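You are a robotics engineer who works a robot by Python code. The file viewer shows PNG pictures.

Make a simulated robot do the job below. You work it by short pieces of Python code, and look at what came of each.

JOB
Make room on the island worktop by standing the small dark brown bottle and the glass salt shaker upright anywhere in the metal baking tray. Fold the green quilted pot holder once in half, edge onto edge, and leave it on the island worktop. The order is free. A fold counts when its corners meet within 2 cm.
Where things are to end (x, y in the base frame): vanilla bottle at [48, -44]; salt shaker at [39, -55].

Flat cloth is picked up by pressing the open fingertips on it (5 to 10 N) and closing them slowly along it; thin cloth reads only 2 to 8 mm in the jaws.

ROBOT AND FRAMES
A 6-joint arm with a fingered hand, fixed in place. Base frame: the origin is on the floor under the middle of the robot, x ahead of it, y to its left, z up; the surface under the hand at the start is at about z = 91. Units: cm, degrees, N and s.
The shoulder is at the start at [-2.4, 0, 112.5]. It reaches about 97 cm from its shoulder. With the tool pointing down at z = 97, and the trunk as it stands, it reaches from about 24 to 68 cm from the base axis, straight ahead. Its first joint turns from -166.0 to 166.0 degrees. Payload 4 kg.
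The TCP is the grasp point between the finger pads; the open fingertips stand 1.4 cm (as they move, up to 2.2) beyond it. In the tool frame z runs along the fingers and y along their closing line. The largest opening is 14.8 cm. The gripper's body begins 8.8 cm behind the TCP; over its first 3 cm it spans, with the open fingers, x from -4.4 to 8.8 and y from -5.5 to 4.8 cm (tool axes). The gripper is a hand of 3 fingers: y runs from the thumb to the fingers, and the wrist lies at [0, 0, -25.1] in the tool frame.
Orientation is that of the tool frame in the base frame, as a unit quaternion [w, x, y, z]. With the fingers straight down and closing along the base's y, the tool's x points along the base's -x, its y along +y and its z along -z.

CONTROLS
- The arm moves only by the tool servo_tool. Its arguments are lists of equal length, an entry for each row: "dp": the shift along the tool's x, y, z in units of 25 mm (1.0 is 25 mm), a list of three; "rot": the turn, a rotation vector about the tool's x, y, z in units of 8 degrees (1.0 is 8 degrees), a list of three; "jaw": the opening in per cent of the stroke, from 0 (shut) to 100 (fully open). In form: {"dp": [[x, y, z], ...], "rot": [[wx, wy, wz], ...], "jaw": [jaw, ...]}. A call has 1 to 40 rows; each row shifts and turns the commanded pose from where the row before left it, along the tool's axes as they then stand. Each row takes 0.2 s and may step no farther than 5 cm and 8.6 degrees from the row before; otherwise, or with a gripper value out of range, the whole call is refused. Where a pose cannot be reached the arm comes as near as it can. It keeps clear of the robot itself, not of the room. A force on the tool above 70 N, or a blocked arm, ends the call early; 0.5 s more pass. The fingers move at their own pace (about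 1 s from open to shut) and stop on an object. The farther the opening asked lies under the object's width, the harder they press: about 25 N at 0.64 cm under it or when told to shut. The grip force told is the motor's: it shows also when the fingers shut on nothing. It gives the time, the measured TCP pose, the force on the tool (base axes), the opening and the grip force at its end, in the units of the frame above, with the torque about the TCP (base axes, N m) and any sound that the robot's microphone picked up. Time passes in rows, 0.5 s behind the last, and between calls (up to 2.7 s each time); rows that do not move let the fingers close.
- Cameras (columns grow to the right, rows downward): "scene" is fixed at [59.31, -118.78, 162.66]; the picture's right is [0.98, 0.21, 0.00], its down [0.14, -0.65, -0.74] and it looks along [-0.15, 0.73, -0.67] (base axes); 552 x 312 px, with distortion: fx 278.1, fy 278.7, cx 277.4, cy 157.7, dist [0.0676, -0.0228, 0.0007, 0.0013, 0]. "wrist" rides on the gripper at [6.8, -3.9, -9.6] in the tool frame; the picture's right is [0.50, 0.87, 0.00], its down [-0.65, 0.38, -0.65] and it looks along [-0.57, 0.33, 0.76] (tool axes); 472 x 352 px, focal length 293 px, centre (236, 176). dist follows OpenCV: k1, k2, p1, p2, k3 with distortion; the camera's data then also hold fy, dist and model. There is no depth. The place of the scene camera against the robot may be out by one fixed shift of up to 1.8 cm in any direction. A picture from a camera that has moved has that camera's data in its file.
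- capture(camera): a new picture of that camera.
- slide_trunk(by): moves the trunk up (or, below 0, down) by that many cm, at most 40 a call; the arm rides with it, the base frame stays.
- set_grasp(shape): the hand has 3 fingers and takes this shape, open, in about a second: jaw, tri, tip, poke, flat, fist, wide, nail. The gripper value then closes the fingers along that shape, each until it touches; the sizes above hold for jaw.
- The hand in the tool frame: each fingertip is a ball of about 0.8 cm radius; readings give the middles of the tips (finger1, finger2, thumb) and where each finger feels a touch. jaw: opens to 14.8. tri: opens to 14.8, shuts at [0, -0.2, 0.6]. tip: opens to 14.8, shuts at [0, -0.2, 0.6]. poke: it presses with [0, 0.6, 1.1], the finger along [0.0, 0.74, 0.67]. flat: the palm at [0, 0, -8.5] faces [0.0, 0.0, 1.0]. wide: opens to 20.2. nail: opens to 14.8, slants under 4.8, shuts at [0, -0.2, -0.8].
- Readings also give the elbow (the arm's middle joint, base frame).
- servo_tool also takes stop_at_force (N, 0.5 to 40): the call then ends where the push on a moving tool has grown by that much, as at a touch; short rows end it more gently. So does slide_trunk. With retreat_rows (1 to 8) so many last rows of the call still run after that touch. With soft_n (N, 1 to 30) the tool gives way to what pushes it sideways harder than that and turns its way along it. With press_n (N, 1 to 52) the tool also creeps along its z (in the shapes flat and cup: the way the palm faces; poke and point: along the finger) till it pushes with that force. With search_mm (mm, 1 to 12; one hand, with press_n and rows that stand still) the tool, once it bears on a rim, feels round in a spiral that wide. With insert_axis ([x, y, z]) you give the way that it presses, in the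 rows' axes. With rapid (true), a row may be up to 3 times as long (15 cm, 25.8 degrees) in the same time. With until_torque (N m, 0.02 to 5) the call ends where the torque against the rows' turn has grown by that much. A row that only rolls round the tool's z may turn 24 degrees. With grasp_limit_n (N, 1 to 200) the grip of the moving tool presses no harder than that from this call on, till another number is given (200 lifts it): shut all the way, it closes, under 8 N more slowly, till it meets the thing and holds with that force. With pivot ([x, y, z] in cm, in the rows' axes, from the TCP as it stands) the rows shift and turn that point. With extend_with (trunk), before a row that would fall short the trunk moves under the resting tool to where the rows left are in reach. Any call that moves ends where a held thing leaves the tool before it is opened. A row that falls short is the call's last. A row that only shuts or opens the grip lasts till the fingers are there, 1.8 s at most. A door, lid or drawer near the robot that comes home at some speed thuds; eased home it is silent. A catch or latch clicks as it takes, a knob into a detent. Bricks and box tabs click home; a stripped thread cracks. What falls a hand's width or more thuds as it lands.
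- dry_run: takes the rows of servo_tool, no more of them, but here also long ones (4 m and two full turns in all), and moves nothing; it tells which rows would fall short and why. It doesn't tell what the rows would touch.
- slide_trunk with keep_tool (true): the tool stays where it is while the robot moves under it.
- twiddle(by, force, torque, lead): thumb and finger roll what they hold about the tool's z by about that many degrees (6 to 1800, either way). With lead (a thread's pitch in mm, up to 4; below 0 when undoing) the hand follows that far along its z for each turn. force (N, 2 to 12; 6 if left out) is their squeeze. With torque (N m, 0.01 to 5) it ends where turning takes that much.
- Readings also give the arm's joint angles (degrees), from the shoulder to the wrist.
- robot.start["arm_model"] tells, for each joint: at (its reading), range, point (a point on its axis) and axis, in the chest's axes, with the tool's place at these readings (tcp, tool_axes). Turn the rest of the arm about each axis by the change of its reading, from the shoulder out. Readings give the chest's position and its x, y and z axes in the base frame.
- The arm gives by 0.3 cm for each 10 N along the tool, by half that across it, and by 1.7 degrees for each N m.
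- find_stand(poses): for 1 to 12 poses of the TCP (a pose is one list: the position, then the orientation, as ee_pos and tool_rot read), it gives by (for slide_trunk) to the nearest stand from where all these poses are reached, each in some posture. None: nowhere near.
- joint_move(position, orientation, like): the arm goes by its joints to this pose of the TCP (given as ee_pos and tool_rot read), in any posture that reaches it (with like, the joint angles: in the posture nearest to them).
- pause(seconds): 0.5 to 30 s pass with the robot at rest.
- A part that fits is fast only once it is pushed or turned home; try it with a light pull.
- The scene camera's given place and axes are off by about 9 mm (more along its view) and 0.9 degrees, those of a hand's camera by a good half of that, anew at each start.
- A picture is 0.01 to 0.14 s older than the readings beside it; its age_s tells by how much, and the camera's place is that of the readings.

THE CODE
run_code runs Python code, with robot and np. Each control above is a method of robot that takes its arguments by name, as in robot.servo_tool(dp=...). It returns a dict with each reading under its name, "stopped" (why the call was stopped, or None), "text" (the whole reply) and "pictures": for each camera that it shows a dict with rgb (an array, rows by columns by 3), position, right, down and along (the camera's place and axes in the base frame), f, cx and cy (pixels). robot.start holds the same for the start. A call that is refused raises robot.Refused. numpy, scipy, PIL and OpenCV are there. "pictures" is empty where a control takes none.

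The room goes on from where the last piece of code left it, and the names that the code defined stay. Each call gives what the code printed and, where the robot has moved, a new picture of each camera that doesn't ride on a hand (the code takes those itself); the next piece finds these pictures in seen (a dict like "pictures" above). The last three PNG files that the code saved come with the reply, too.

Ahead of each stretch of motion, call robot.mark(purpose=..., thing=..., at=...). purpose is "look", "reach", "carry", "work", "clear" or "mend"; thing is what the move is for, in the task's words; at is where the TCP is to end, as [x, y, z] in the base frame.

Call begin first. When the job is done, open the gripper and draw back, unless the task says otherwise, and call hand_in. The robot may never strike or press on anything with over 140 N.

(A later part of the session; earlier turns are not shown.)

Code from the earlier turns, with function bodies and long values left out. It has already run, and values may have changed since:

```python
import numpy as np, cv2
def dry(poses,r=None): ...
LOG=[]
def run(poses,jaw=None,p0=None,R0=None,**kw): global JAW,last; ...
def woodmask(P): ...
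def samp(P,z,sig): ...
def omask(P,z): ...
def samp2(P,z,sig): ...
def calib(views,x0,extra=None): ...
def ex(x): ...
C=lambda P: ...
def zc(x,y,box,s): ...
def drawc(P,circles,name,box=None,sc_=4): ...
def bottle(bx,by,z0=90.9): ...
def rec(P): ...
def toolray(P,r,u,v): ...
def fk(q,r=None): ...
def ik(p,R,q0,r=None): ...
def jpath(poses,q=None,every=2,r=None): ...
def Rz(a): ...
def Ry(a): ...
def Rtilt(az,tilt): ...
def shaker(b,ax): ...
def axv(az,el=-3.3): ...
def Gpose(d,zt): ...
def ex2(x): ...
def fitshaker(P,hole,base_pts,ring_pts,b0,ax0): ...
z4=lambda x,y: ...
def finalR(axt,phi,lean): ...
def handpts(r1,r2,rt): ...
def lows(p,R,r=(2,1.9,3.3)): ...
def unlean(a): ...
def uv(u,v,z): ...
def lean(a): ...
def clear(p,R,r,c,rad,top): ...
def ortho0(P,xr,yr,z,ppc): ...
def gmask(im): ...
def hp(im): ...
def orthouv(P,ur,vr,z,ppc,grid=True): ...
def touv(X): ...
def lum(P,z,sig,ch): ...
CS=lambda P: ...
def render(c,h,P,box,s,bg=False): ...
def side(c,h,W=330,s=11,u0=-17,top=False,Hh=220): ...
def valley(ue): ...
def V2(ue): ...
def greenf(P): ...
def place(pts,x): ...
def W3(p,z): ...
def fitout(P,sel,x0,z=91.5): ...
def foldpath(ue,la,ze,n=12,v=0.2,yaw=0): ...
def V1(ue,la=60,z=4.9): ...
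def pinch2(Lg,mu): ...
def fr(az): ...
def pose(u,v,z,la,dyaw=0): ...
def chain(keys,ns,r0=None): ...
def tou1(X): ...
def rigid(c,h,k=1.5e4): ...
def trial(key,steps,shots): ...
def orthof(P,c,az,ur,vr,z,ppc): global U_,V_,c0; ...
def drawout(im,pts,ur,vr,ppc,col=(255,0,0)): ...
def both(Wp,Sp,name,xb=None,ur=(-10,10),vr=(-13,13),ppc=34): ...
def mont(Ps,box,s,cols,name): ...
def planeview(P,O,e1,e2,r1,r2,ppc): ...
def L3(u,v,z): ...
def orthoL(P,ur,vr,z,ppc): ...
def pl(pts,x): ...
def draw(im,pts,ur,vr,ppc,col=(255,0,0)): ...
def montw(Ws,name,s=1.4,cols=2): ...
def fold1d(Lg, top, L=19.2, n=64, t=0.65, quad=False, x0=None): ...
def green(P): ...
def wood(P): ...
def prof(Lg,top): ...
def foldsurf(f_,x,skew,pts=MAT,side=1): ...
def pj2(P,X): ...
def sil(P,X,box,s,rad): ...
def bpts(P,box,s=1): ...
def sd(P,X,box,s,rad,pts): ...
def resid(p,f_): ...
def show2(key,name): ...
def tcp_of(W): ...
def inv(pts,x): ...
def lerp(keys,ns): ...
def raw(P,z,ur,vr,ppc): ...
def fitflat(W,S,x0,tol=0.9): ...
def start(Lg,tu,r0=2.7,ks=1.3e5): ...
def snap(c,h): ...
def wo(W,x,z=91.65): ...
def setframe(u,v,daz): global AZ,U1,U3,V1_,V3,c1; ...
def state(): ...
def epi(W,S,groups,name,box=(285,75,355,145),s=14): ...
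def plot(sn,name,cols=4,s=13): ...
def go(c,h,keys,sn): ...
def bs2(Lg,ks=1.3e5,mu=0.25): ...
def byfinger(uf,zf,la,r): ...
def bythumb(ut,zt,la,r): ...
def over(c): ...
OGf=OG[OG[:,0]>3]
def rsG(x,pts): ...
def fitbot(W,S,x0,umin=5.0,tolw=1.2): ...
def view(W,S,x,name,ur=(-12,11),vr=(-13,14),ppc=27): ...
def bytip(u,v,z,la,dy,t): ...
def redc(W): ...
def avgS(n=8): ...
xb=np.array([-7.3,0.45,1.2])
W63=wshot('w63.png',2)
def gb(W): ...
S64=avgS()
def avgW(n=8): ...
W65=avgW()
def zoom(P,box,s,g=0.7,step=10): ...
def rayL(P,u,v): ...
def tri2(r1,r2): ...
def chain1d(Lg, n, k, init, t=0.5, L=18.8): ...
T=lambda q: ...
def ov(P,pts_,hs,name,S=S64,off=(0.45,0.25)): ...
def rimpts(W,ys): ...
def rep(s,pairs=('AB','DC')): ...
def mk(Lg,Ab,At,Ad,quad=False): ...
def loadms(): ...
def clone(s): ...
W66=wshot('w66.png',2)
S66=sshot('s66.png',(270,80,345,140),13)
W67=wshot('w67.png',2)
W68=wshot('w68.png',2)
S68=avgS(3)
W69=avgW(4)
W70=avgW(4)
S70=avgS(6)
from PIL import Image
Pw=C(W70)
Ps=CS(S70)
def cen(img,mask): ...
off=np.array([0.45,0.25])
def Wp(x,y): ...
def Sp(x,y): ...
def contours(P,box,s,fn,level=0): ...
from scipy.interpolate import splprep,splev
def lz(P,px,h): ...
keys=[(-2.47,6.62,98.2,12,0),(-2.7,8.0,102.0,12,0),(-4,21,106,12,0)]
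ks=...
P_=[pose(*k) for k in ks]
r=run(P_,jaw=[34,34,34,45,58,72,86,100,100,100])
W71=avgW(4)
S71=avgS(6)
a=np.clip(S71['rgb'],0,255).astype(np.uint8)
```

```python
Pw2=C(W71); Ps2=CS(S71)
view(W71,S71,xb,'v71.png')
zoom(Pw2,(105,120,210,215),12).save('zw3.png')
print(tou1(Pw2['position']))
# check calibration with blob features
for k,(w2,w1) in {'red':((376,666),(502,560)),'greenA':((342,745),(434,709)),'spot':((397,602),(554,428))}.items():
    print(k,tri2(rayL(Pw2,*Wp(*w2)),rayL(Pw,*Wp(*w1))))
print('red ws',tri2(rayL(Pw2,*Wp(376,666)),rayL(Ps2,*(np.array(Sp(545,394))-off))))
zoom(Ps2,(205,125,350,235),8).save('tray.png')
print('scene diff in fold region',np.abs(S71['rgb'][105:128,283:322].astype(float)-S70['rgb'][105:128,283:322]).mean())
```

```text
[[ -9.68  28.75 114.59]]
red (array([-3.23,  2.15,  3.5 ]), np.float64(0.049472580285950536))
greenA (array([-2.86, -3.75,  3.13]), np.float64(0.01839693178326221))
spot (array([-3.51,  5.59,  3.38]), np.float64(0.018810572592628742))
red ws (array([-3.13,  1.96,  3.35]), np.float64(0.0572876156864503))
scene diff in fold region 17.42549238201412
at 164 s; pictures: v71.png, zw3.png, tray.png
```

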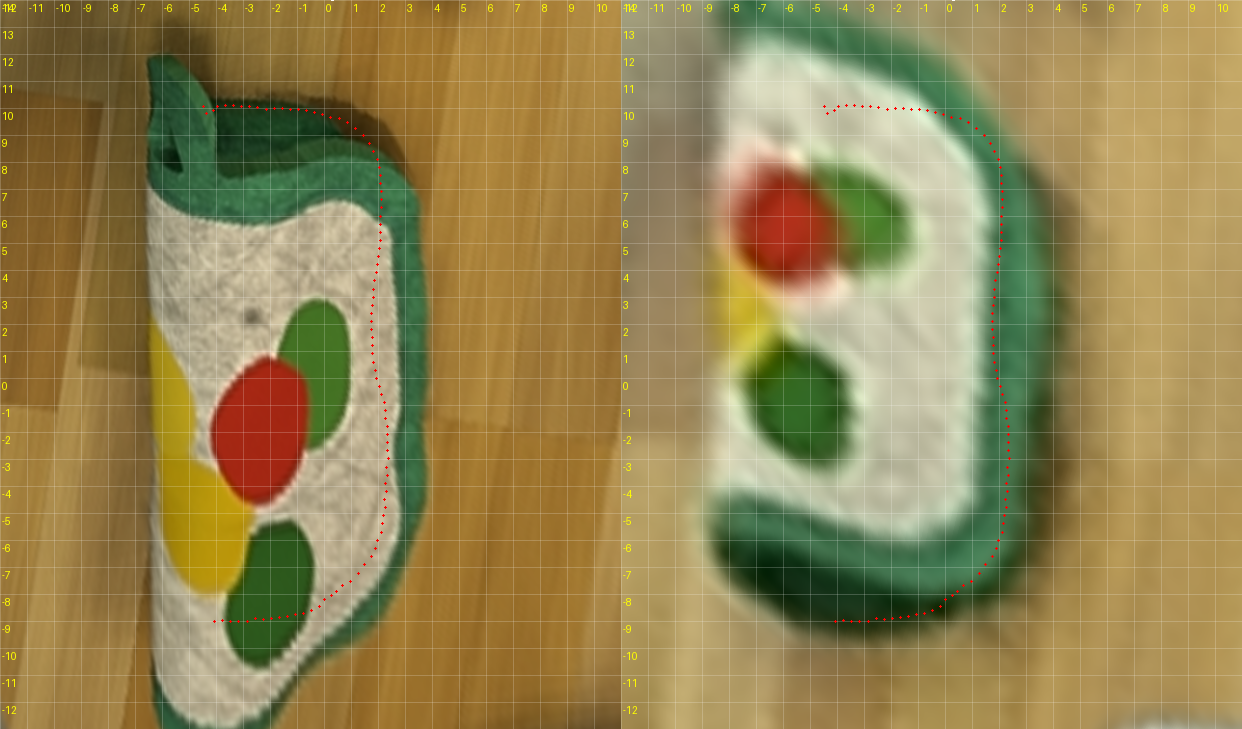

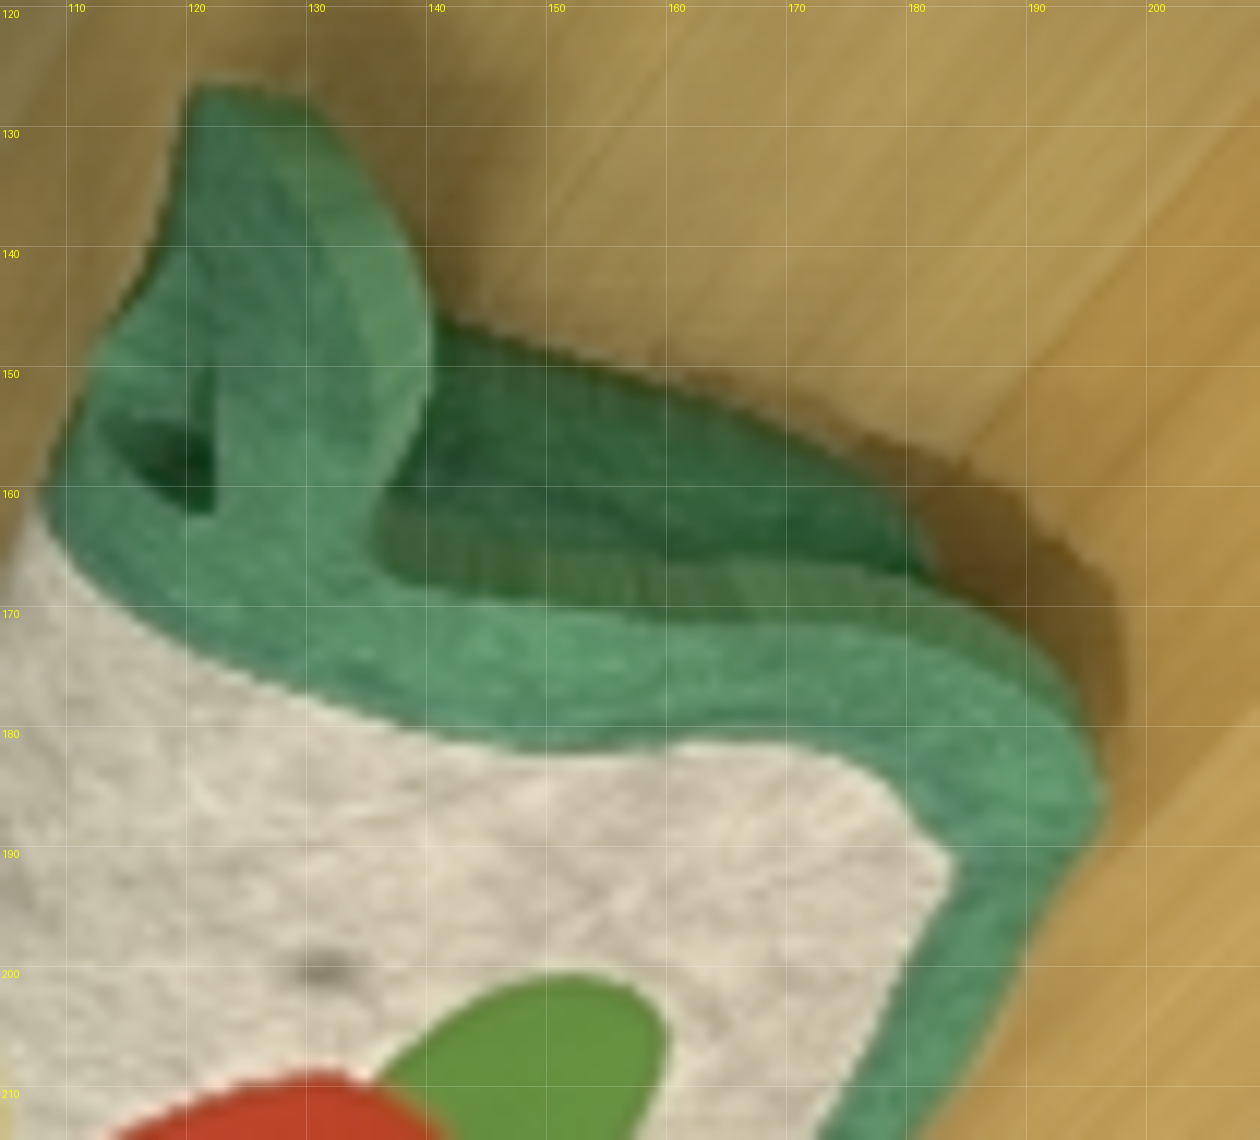

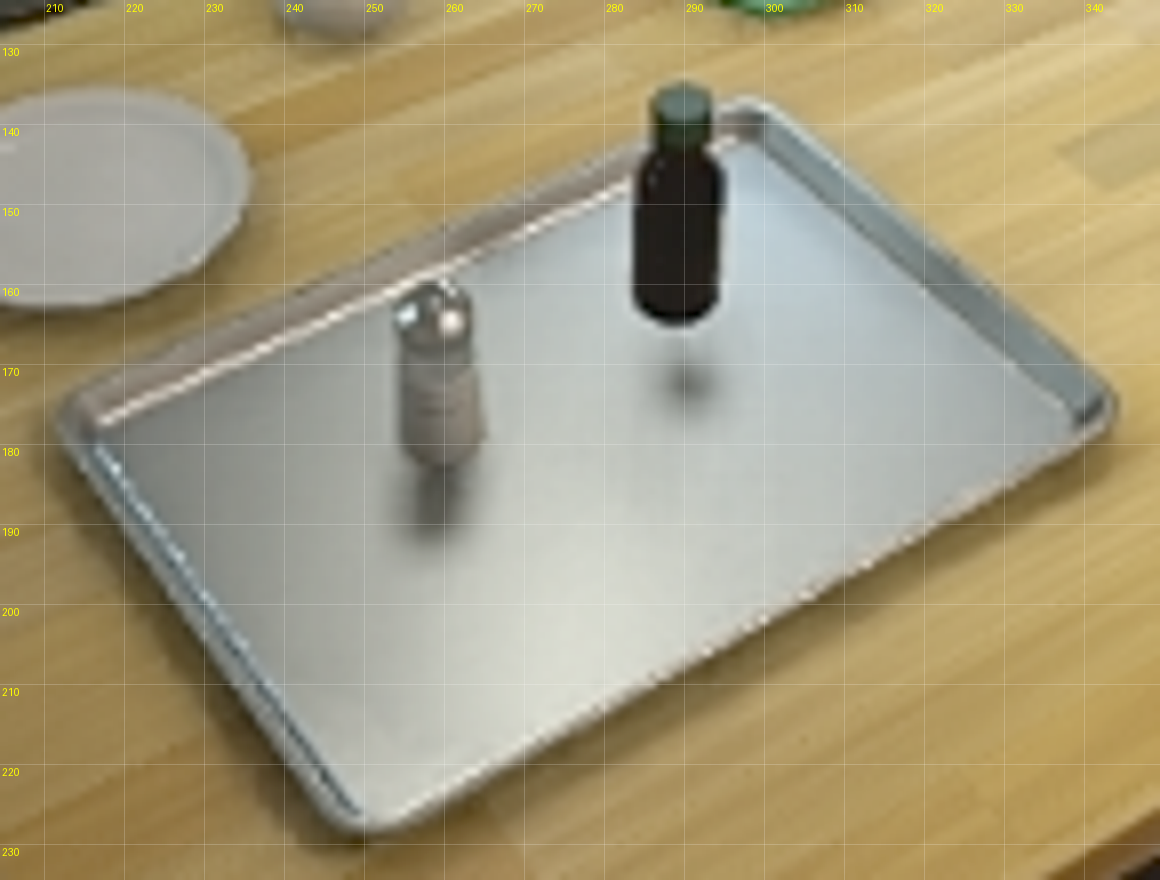

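```python
print('bottom foot',[lz(Pw2,p,0.05).tolist() for p in [(142,146),(150,148.5),(160,151.5),(168,154.5),(174,157.5),(177.5,160)]])
print('bottom rim .6',[lz(Pw2,p,0.6).tolist() for p in [(142,150),(150,152.5),(160,155.5),(168,158),(174,160.5),(178,162),(180.5,164),(182.5,167)]])
# top rim upper edge in the two wrist views
r2=[(138,168),(146,169),(154,170.3),(162,171.3),(170,171.3),(178,172.2),(185,174.5),(190,177.5),(194,181),(196,185),(195.5,189),(192,194.5),(188,202),(184,209)]
r1=[(206,60),(215,63.5),(225,67),(238,71.5),(250,75),(262,79),(272,83),(280,88),(286,95),(291,104),(293.5,112)]
tck,_=splprep(np.array(r2,float).T,s=0.5); c2=np.array(splev(np.linspace(0,1,400),tck)).T
rs=[rayL(Pw2,*p) for p in c2]
for w in r1:
    r=rayL(Pw,*w); res=[tri2(r,q) for q in rs]; d=np.array([x[1] for x in res])
    idx=[i for i in range(1,len(d)-1) if d[i]<=d[i-1] and d[i]<=d[i+1] and d[i]<0.25]
    print(w,[(np.round(res[i][0],2).tolist(),round(d[i],2)) for i in idx if -0.5<res[i][0][2]<5])
print('panel corner',tri2(rayL(Pw,269,134),rayL(Pw2,184,191)))
for h in (1.5,1.8,2.1):
    print(h,[lz(Pw2,p,h).tolist() for p in r2[4:]])
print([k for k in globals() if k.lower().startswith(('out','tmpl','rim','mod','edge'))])
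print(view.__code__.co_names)
```

```text
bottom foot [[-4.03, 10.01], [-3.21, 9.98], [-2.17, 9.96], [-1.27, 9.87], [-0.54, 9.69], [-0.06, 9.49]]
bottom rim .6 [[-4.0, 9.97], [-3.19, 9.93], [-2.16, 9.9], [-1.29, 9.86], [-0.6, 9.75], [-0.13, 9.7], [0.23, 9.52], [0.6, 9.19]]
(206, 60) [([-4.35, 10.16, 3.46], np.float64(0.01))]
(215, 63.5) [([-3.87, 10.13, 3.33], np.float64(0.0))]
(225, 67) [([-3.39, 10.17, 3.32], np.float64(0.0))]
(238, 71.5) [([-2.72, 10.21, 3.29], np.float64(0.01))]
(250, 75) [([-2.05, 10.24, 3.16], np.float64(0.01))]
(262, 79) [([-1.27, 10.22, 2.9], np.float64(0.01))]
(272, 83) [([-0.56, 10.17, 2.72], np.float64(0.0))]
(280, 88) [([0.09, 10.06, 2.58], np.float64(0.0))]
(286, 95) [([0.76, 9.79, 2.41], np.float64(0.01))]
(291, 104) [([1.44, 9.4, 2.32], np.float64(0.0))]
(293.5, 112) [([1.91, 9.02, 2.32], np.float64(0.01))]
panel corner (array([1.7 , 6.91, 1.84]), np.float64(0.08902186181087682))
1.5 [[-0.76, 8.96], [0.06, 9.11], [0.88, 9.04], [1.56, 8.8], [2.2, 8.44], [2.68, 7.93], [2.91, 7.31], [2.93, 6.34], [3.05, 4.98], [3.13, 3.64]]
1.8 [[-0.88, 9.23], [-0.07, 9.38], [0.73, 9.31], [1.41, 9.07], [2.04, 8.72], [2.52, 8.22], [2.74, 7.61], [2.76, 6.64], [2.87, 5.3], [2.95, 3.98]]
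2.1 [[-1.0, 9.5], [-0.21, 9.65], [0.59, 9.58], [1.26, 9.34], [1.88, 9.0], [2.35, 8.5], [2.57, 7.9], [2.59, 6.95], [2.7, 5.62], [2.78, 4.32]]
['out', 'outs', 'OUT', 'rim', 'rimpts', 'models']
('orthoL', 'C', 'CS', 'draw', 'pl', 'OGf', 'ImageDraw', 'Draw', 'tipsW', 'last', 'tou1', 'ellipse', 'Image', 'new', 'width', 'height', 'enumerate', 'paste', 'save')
at 164 s; pictures: none, as the robot has not moved
```

```python
print(np.array(OGf).shape); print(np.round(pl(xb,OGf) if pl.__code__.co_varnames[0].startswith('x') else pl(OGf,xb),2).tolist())
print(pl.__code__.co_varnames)
ims=[]
for nm,W in (('W63',W63),('W65',W65),('W70',W70),('W71',W71)):
    P=C(W); print(nm,tou1(P['position']))
    im=orthoL(P,(-5,4),(5,12),91.6,70)
    a=np.array(im).astype(float); a=255*(a/255)**0.6
    ims.append(Image.fromarray(a.astype(np.uint8)))
w,h=ims[0].size
M=Image.new('RGB',(2*w,2*h))
for i,im in enumerate(ims): M.paste(im,((i%2)*w,(i//2)*h))
M.save('cmp.png')
```

```text
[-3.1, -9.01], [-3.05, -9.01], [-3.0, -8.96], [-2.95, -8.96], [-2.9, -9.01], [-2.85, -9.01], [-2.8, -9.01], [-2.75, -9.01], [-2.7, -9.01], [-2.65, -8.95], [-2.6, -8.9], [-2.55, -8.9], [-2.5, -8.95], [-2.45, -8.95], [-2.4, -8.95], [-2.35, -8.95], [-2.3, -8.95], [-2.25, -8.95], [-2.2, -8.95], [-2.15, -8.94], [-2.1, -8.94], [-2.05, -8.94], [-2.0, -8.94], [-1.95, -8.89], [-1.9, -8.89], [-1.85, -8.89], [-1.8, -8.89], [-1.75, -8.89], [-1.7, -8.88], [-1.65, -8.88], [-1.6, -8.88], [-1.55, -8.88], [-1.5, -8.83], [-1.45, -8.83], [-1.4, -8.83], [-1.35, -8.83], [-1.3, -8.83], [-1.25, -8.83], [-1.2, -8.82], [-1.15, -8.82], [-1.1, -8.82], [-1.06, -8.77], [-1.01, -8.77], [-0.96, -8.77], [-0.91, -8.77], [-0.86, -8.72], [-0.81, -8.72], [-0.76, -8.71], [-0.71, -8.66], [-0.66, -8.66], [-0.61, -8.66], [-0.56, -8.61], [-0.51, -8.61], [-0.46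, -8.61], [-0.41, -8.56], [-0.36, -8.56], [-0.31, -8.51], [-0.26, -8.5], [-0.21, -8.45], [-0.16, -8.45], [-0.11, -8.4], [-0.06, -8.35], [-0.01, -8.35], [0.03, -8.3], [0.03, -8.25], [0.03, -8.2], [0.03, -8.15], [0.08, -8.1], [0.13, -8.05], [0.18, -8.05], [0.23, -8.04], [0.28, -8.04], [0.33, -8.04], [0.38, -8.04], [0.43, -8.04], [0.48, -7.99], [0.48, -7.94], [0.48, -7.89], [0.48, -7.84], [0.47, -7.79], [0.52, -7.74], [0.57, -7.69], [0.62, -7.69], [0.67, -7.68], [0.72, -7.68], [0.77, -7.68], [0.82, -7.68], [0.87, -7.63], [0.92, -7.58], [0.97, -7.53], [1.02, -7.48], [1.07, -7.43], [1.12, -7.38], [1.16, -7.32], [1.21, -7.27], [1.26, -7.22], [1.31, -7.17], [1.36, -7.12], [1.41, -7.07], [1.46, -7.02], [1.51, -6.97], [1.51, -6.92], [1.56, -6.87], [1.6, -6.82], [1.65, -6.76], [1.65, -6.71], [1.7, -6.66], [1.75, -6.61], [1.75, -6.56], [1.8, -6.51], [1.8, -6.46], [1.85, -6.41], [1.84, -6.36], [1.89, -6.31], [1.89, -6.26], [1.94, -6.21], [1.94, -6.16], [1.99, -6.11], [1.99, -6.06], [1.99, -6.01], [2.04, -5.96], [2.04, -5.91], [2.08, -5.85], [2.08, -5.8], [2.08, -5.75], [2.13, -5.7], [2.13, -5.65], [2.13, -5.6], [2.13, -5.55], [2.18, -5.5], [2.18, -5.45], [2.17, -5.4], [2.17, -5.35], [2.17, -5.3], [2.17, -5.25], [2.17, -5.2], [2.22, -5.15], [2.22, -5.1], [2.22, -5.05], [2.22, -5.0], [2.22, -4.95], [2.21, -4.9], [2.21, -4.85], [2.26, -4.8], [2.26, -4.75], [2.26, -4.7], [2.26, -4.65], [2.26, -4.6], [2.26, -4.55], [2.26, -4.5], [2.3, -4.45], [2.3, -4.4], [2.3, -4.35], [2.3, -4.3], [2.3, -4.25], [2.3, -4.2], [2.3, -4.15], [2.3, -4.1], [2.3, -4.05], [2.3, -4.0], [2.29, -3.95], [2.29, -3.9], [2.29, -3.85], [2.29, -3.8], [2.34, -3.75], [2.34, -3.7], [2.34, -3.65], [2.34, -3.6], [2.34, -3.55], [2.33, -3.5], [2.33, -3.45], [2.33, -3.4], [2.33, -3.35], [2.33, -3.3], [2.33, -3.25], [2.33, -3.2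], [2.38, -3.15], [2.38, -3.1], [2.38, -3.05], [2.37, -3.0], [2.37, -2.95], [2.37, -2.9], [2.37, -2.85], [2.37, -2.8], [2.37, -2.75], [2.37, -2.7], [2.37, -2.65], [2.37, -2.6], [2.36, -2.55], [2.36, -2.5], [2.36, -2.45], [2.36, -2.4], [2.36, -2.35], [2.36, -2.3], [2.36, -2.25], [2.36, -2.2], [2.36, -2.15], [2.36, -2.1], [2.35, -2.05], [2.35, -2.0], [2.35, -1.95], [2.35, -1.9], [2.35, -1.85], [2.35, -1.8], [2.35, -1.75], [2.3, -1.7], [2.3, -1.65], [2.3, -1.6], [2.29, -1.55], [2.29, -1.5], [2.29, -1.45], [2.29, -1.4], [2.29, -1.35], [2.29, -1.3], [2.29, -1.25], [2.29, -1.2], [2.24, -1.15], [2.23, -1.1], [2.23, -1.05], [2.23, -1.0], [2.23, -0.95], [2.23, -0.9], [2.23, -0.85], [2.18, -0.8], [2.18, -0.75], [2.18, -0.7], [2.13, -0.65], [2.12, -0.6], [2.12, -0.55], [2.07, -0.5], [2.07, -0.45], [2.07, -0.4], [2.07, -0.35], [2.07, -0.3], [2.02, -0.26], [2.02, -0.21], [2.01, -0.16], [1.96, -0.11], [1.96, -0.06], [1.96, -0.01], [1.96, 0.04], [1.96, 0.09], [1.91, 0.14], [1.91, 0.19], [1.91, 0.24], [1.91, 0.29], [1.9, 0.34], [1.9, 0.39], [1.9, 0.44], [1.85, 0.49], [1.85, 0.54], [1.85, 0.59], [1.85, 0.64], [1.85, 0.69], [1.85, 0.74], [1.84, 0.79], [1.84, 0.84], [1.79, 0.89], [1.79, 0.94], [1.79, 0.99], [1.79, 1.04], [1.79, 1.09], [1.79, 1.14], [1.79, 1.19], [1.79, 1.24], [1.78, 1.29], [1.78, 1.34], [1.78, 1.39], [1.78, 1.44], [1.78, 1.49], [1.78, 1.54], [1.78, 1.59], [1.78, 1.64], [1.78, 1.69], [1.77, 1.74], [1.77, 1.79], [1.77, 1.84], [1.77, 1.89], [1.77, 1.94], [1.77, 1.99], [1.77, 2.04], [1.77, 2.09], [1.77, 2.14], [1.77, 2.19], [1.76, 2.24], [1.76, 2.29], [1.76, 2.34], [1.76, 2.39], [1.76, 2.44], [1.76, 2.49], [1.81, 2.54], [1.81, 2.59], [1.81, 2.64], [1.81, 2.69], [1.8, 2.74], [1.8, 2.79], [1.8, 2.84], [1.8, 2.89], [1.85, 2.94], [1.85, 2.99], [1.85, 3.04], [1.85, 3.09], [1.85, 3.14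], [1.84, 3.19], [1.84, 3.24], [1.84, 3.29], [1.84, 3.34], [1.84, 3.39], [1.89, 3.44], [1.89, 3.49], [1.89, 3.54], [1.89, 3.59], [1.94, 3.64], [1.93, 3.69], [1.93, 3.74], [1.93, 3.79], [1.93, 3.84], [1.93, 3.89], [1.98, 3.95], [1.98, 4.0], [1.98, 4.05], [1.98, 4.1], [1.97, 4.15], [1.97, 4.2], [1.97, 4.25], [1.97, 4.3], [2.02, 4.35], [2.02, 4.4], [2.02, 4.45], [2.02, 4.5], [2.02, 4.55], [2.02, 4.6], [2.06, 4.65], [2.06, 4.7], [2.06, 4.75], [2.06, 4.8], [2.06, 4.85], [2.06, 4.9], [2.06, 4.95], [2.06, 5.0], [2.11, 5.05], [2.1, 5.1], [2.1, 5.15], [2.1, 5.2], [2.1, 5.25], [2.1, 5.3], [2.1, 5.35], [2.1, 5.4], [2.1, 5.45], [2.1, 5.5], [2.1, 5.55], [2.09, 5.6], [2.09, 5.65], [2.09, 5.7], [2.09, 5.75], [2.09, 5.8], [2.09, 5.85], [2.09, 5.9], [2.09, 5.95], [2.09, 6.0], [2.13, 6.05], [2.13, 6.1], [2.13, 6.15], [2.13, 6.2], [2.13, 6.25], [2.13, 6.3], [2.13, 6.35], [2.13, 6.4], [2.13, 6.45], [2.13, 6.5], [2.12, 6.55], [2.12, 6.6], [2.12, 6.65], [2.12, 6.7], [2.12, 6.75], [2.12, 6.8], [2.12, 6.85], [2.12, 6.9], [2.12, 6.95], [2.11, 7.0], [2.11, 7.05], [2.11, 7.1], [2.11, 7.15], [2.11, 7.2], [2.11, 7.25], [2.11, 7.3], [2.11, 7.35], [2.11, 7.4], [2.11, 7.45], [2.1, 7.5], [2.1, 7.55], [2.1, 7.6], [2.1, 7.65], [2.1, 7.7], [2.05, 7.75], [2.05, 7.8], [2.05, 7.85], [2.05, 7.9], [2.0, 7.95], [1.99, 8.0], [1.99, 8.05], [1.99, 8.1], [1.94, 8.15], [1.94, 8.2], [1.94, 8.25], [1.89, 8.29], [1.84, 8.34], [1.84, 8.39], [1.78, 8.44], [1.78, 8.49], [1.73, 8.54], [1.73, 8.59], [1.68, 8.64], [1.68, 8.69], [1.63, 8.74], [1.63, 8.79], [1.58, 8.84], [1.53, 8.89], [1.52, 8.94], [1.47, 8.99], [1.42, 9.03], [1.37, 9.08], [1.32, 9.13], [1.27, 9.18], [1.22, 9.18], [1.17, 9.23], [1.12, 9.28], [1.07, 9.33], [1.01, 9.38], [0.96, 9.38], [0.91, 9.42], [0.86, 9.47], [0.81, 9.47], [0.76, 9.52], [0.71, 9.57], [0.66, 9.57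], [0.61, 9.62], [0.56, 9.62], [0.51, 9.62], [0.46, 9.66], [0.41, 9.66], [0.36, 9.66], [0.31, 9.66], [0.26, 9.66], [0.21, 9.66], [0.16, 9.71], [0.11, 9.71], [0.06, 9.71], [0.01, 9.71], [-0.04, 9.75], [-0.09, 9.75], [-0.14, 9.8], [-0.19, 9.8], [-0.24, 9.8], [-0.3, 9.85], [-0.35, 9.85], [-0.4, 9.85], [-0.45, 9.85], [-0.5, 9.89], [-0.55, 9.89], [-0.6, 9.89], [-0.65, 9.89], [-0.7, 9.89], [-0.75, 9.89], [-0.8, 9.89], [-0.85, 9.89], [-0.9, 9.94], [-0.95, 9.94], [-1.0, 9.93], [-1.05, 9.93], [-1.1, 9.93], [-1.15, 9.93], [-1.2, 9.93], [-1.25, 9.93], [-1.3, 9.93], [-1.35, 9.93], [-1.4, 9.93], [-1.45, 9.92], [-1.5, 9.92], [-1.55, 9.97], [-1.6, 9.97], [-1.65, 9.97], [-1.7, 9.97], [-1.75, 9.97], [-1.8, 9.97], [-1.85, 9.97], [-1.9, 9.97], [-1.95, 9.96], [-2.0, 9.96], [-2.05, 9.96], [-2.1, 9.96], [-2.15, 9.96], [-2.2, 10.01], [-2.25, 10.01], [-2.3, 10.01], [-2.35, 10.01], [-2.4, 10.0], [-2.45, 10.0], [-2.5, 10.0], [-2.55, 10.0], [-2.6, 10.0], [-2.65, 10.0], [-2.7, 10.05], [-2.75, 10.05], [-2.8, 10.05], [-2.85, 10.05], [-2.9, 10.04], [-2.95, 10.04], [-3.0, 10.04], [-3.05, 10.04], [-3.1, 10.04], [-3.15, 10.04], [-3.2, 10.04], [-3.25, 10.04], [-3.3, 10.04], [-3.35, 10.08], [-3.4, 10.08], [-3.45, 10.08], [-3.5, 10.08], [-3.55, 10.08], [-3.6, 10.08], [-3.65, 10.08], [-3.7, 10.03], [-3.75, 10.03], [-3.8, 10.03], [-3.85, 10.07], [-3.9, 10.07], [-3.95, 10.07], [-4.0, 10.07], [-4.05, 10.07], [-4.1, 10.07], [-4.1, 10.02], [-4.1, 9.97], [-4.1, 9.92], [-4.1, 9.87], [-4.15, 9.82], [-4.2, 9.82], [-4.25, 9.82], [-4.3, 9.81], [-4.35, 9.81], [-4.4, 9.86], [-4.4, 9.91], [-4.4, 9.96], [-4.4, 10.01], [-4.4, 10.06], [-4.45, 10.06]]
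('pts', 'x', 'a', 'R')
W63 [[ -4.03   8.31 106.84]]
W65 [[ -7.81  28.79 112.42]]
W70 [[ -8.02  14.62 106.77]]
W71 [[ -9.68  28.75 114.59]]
at 164 s; pictures: cmp.png
```

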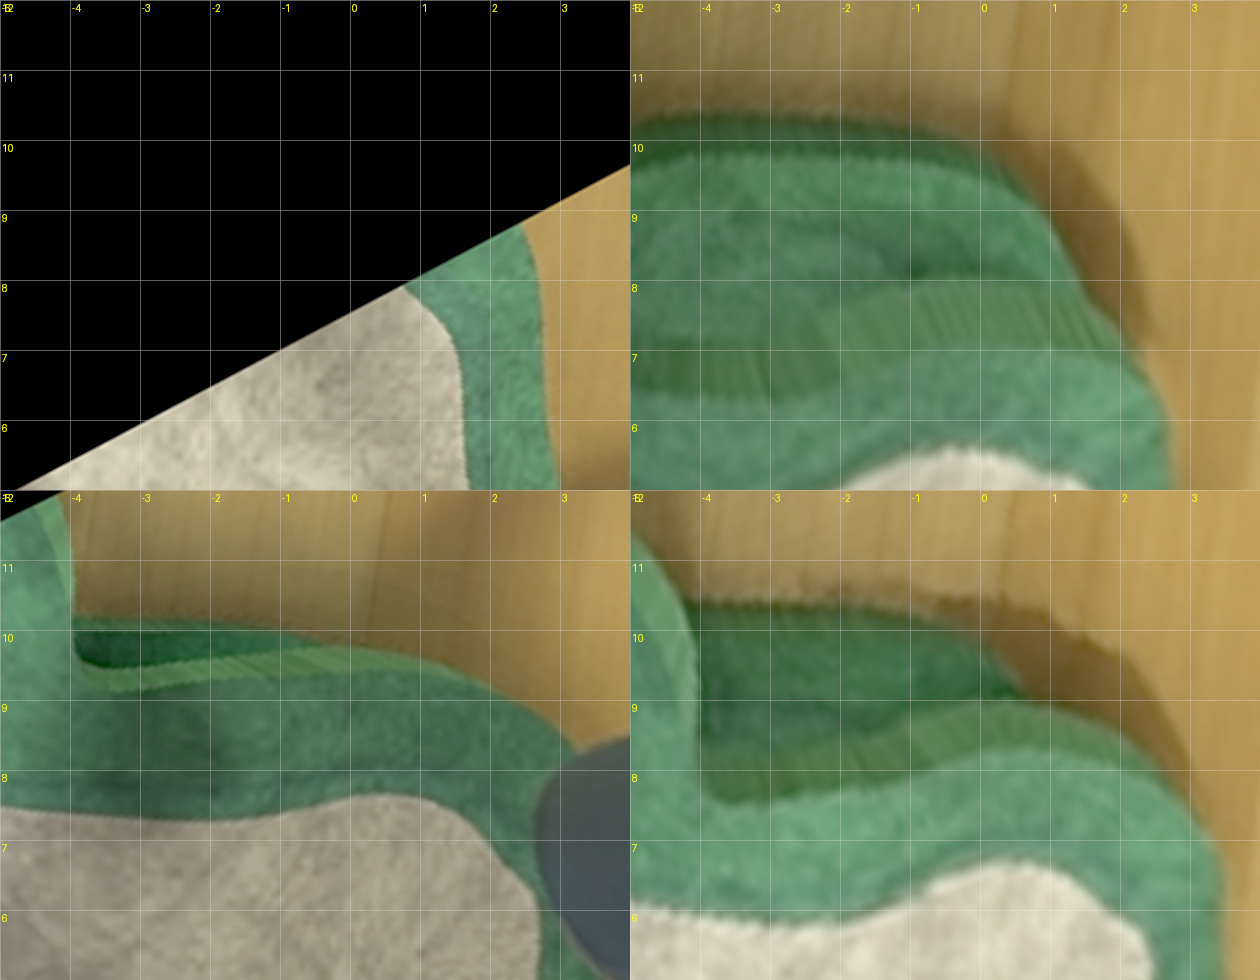

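```python
for e in LOG[-9:]:
    try:
        r_=e if isinstance(e,dict) else [x for x in e if isinstance(x,dict)][0]
        from scipy.spatial.transform import Rotation as Rot
        q=r_['tool_rot']; R=Rot.from_quat([q[1],q[2],q[3],q[0]])
        th_=np.array(r_['ee_pos'])+R.apply(np.array(r_['fingertips'][2]))
        print(r_['time_s'],r_['stopped'],tou1(np.array(r_['ee_pos'])),'thumb',tou1(th_),r_['ft_force'],r_['finger_gap'])
    except Exception as ex: print('ERR',ex,type(e))
# surface features before / after the press
Pw5=C(W65); Pw3=C(W63)
mm=[]
for W in (W65,W71):
    mm.append(Image.fromarray(np.clip(W['rgb'],0,255).astype(np.uint8)[100:300,50:240]).resize((190*3+60,200*3+63),Image.LANCZOS))
M=Image.new('RGB',(1260,663)); M.paste(mm[0],(0,0)); M.paste(mm[1],(630,0)); M.save('ba.png')
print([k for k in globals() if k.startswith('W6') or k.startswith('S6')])
```

```text
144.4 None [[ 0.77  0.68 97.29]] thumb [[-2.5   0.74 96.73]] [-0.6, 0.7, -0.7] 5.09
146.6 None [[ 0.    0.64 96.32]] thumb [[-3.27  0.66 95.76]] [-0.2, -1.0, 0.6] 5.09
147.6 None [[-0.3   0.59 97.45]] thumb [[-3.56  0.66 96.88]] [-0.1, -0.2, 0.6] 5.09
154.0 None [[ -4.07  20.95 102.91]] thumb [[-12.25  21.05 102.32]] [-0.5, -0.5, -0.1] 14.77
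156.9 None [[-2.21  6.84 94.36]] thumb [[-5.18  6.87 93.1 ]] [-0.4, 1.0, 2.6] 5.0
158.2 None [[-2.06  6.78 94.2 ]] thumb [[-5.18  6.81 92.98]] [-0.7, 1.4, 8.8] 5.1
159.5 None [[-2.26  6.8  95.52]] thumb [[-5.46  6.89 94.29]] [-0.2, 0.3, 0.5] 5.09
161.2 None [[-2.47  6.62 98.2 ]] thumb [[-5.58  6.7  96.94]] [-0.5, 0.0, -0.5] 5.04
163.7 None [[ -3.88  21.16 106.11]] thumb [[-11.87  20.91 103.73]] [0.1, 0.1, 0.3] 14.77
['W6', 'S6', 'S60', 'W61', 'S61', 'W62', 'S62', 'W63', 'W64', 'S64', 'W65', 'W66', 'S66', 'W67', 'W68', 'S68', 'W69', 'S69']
at 164 s; pictures: ba.png
```

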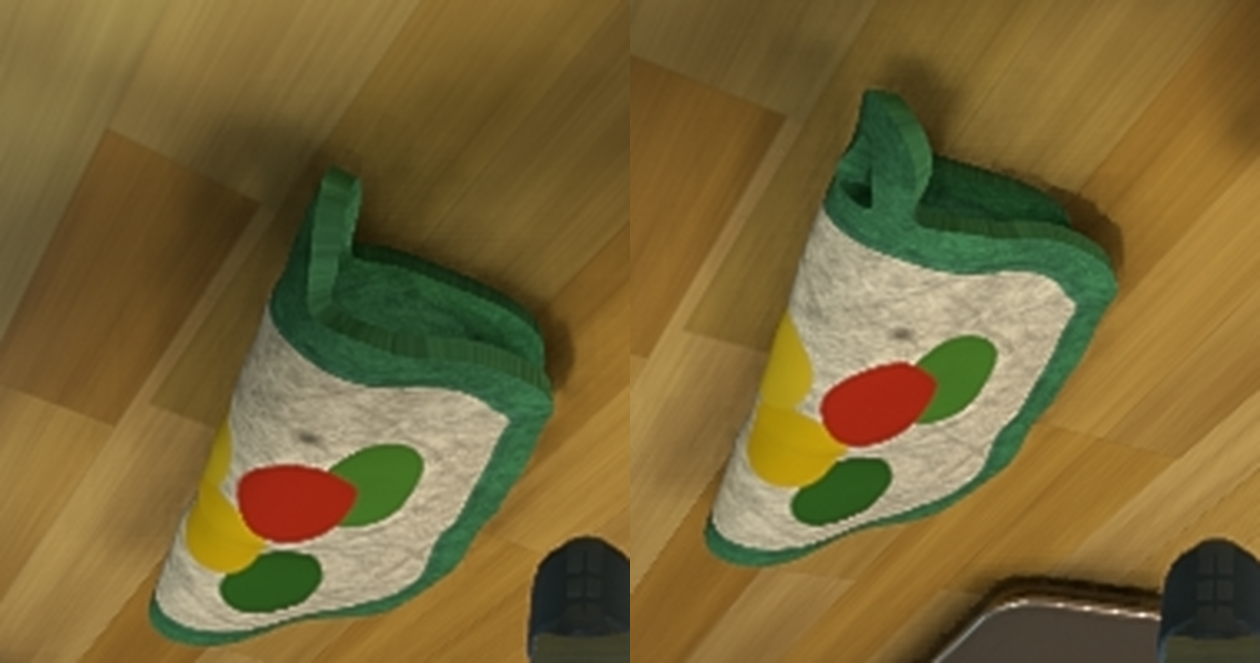

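```python
M=Image.new('RGB',(1260,1120))
for i,(nm,W) in enumerate((('W66',W66),('W67',W67),('W68',W68),('W69',W69))):
    P=C(W); print(nm,tou1(P['position']))
    im=orthoL(P,(-10,5),(0,13.3),92.5,42)
    a=np.array(im).astype(float); a=255*(a/255)**0.7
    M.paste(Image.fromarray(a.astype(np.uint8)),((i%2)*630,(i//2)*560))
M.save('press.png')
M=Image.new('RGB',(1260,900))
for i,S_ in enumerate((S64,S66,S68,S71)):
    M.paste(zoom(S_,(282,92,334,129),12),((i%2)*630,(i//2)*450))
M.save('presss.png')
print('spot before',tri2(rayL(Pw5,50+310/3.316,100+438/3.315),rayL(Pw5,50+310/3.316+1e-3,100+438/3.315)) if False else '')
```

```text
W66 [[ -7.64  14.46 102.85]]
W67 [[ -7.55  14.5  102.66]]
W68 [[ -7.84  14.49 104.04]]
W69 [[ -8.02  14.62 106.77]]
spot before
at 164 s; pictures: press.png, presss.png
```

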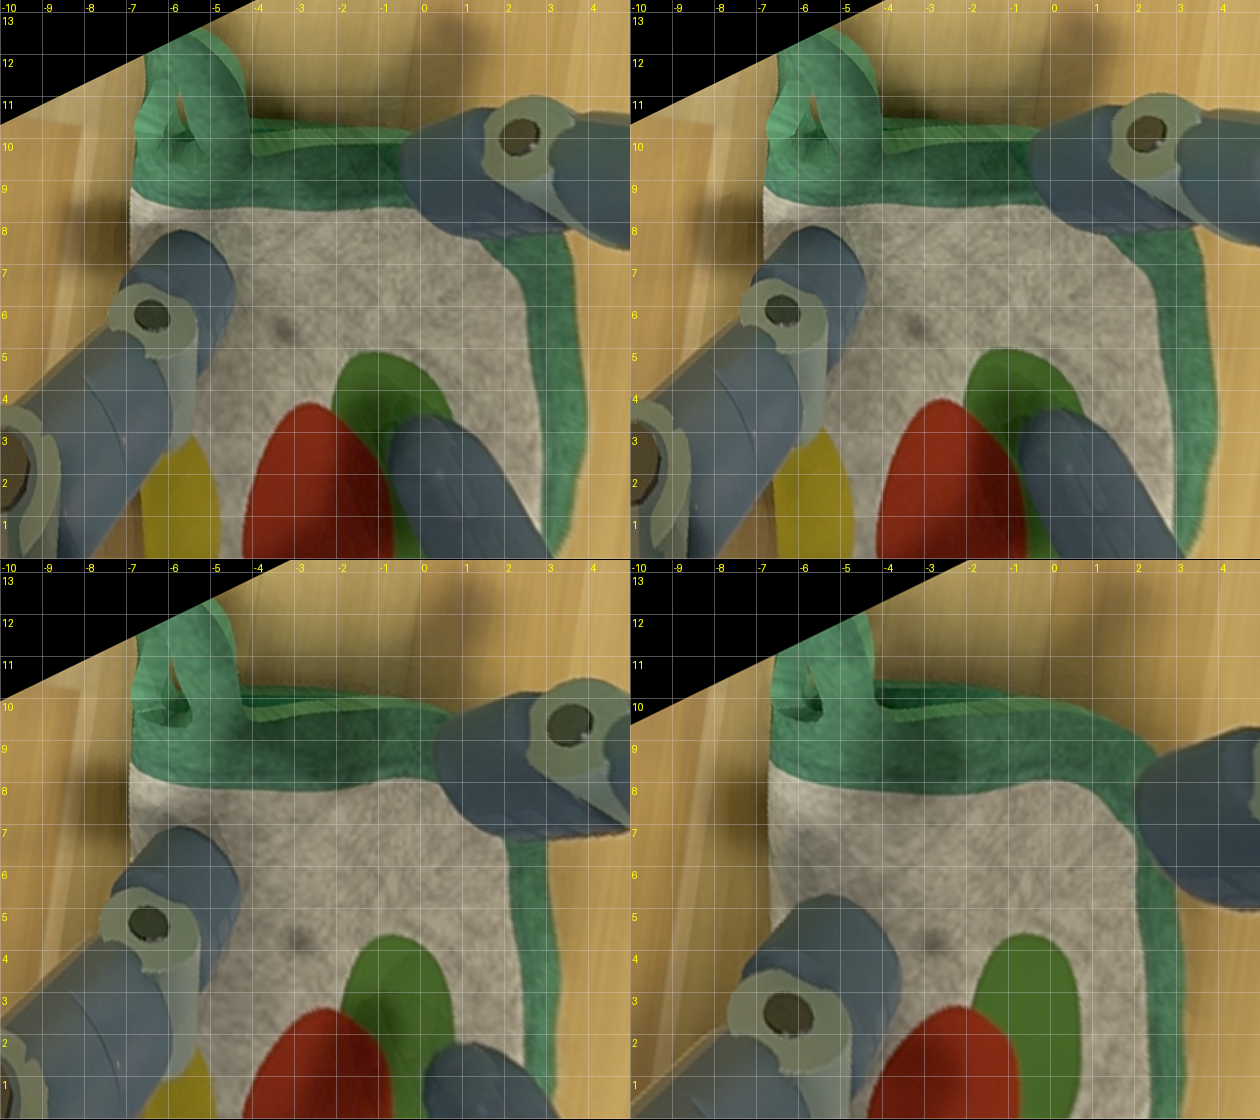

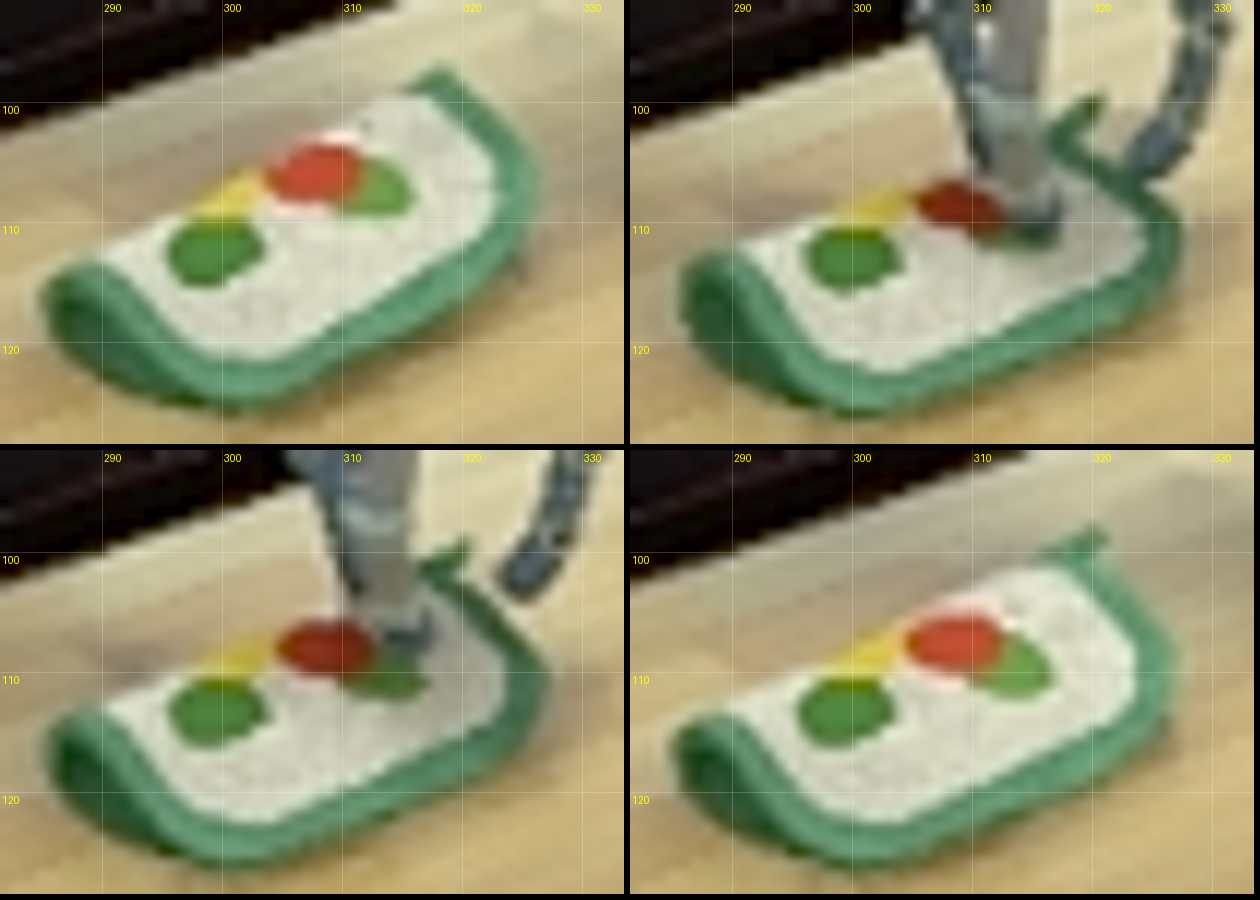

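```python
th=(0,-3.28,0.52)
p_end,R_end=bytip(-4.6,8.8,96.6,12,0,th)
e=tou1(p_end)[0]; print(e)
keys=[(-3.88,21.16,106.11,12,0),(e[0]-0.2,e[1]+2.0,e[2]+2.6,12,0),(e[0],e[1],e[2],12,0)]
A_=[pose(*k) for k in lerp(keys,[6,3])]
B_=[bytip(u,8.8,z,12,0,th) for u,z in [(-4.6,96.0),(-4.6,95.5),(-4.6,95.1),(-4.65,94.75),(-4.85,94.45),(-5.1,94.15),(-5.3,93.85),(-5.45,93.55),(-5.5,93.3)]]
print(dry(A_+B_))
robot.mark(purpose='reach',thing='green quilted pot holder',at=np.round(p_end,1).tolist())
r=run(A_,jaw=[88,75,62,50,40,34,34,34,34]); state()
robot.mark(purpose='work',thing='green quilted pot holder',at=np.round(B_[-1][0],1).tolist())
if r['stopped'] is None:
    r=run(B_,jaw=34,stop_at_force=8); state()
W72=avgW(3); S72=avgS(4)
def show2(W,S,name):
    P=C(W); print('cam',tou1(P['position']))
    im=orthoL(P,(-10,5),(-3,14),92.5,42); a=np.array(im).astype(float); a=255*(a/255)**0.7
    M=Image.new('RGB',(1260,714)); M.paste(Image.fromarray(a.astype(np.uint8)),(0,0)); M.paste(zoom(S,(282,88,334,135),12),(632,0)); M.save(name)
show2(W72,S72,'p72.png')
```

```text
[-1.5   8.86 97.79]
every row is in reach
fingertips at the last pose, as now bent (base frame): [[62.6, -2.0, 94.8], [54.2, -13.6, 94.8], [48.6, -0.7, 92.3]]
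{'stopped': None, 'time_s': 166.0, 'ee_pos': [55.76, -5.95, 97.91], 'tool_rot': [0.091, 0.887, 0.451, 0.045], 'ft_force': [-0.3, -0.2, 0.6], 'torque': [-0.01, -0.01, 0.02], 'finger_gap': 4.74, 'grasp_force': 0.1, 'fingertips': [[2.2, 1.3, 0.4], [-2.23, 1.3, 0.38], [-0.03, -3.11, 0.46]]}
{"joints allow a turn about the tool's z of": [130.0, -210.0]}
TCP [-1.58  8.84 97.91] lean 11.7 roll 0.0 dyaw 0.9 cop u 2.33 v -0.33 tips [[-0.26, 11.06, 97.78], [-0.2, 6.63, 97.81], [-4.54, 8.76, 96.83]]
{'stopped': None, 'time_s': 168.2, 'ee_pos': [55.19, -5.48, 94.36], 'tool_rot': [0.095, 0.886, 0.451, 0.045], 'ft_force': [0.3, 0.1, 0.8], 'torque': [0.02, 0.0, -0.03], 'finger_gap': 4.95, 'grasp_force': 0.1, 'fingertips': [[2.89, 1.61, 0.58], [-2.89, 1.5, 0.6], [-0.05, -3.26, 0.57]]}
{"joints allow a turn about the tool's z of": [130.0, -210.0]}
TCP [-2.32  8.87 94.36] lean 12.1 roll -0.1 dyaw 0.9 cop u -1.50 v 2.00 tips [[-0.67, 11.78, 94.11], [-0.68, 6.0, 94.1], [-5.39, 8.76, 93.12]]
cam [[ -8.26  16.43 102.84]]
at 168 s; pictures: scene, p72.png
```

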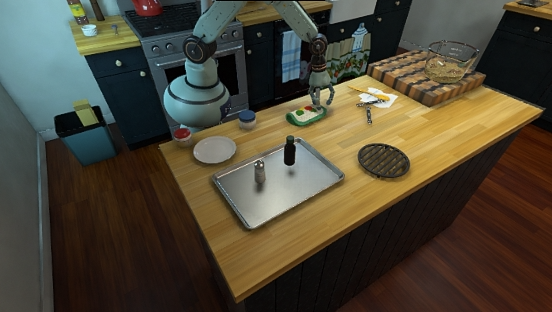

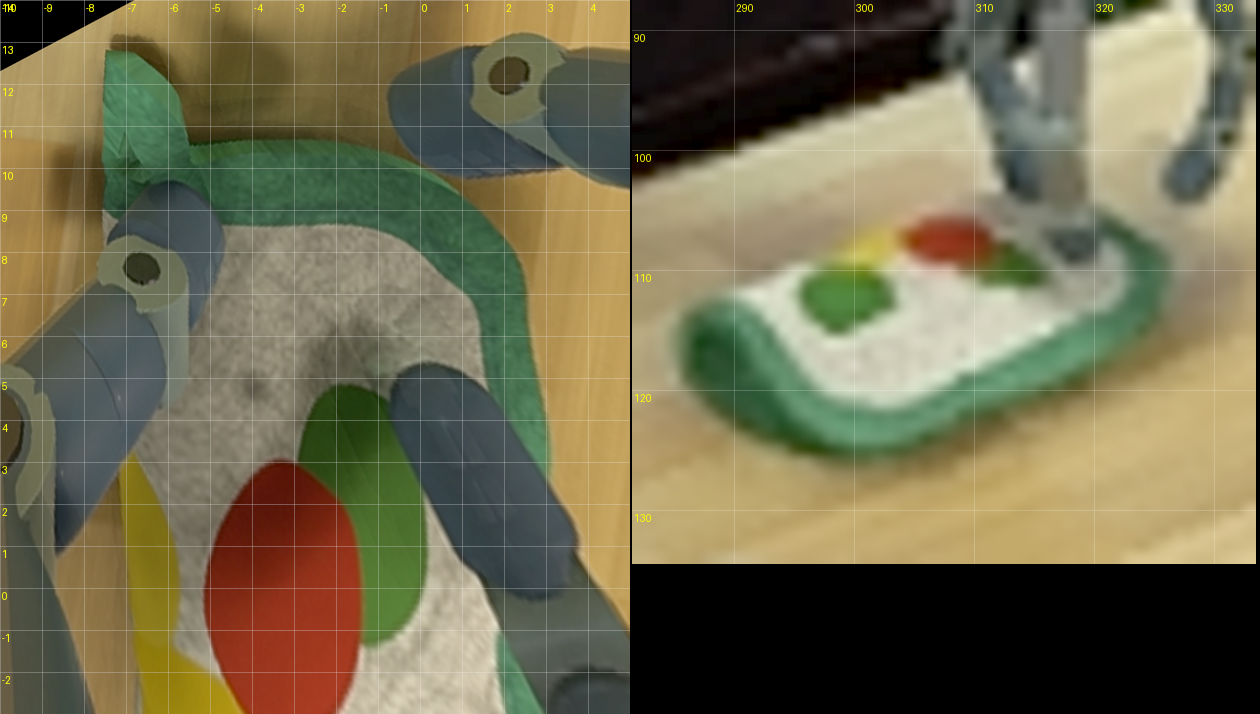

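```python
D_=[bytip(-5.5,8.8,z,12,0,th) for z in (93.1,92.95,92.8,92.65,92.5,92.4)]
robot.mark(purpose='work',thing='green quilted pot holder',at=np.round(D_[-2][0],1).tolist())
r=run(D_,jaw=34,stop_at_force=7); state()
W73=avgW(2); S73=avgS(2)
show2(W73,S73,'p73.png')
```

```text
{'stopped': "stopped in row 6: the force on the tool changed by as much as was asked; the commanded pose now lies on the row's line, as far along as the tool got", 'time_s': 170.0, 'ee_pos': [55.06, -5.47, 94.33], 'tool_rot': [0.091, 0.886, 0.452, 0.044], 'ft_force': [1.5, -0.8, 3.7], 'torque': [0.05, 0.08, 0.01], 'finger_gap': 5.03, 'grasp_force': 0.1, 'fingertips': [[2.89, 1.61, 0.58], [-2.89, 1.5, 0.6], [-0.05, -3.26, 0.57]]}
{"joints allow a turn about the tool's z of": [130.0, -210.0], 'stopped in row 6': "the force on the tool changed by as much as was asked; the commanded pose now lies on the row's line, as far along as the tool got"}
TCP [-2.43  8.8  94.33] lean 11.6 roll -0.0 dyaw 1.0 cop u -2.54 v -0.22 tips [[-0.79, 11.72, 94.07], [-0.79, 5.94, 94.06], [-5.51, 8.69, 93.12]]
cam [[ -8.24  16.41 102.71]]
at 170 s; pictures: scene, p73.png
```

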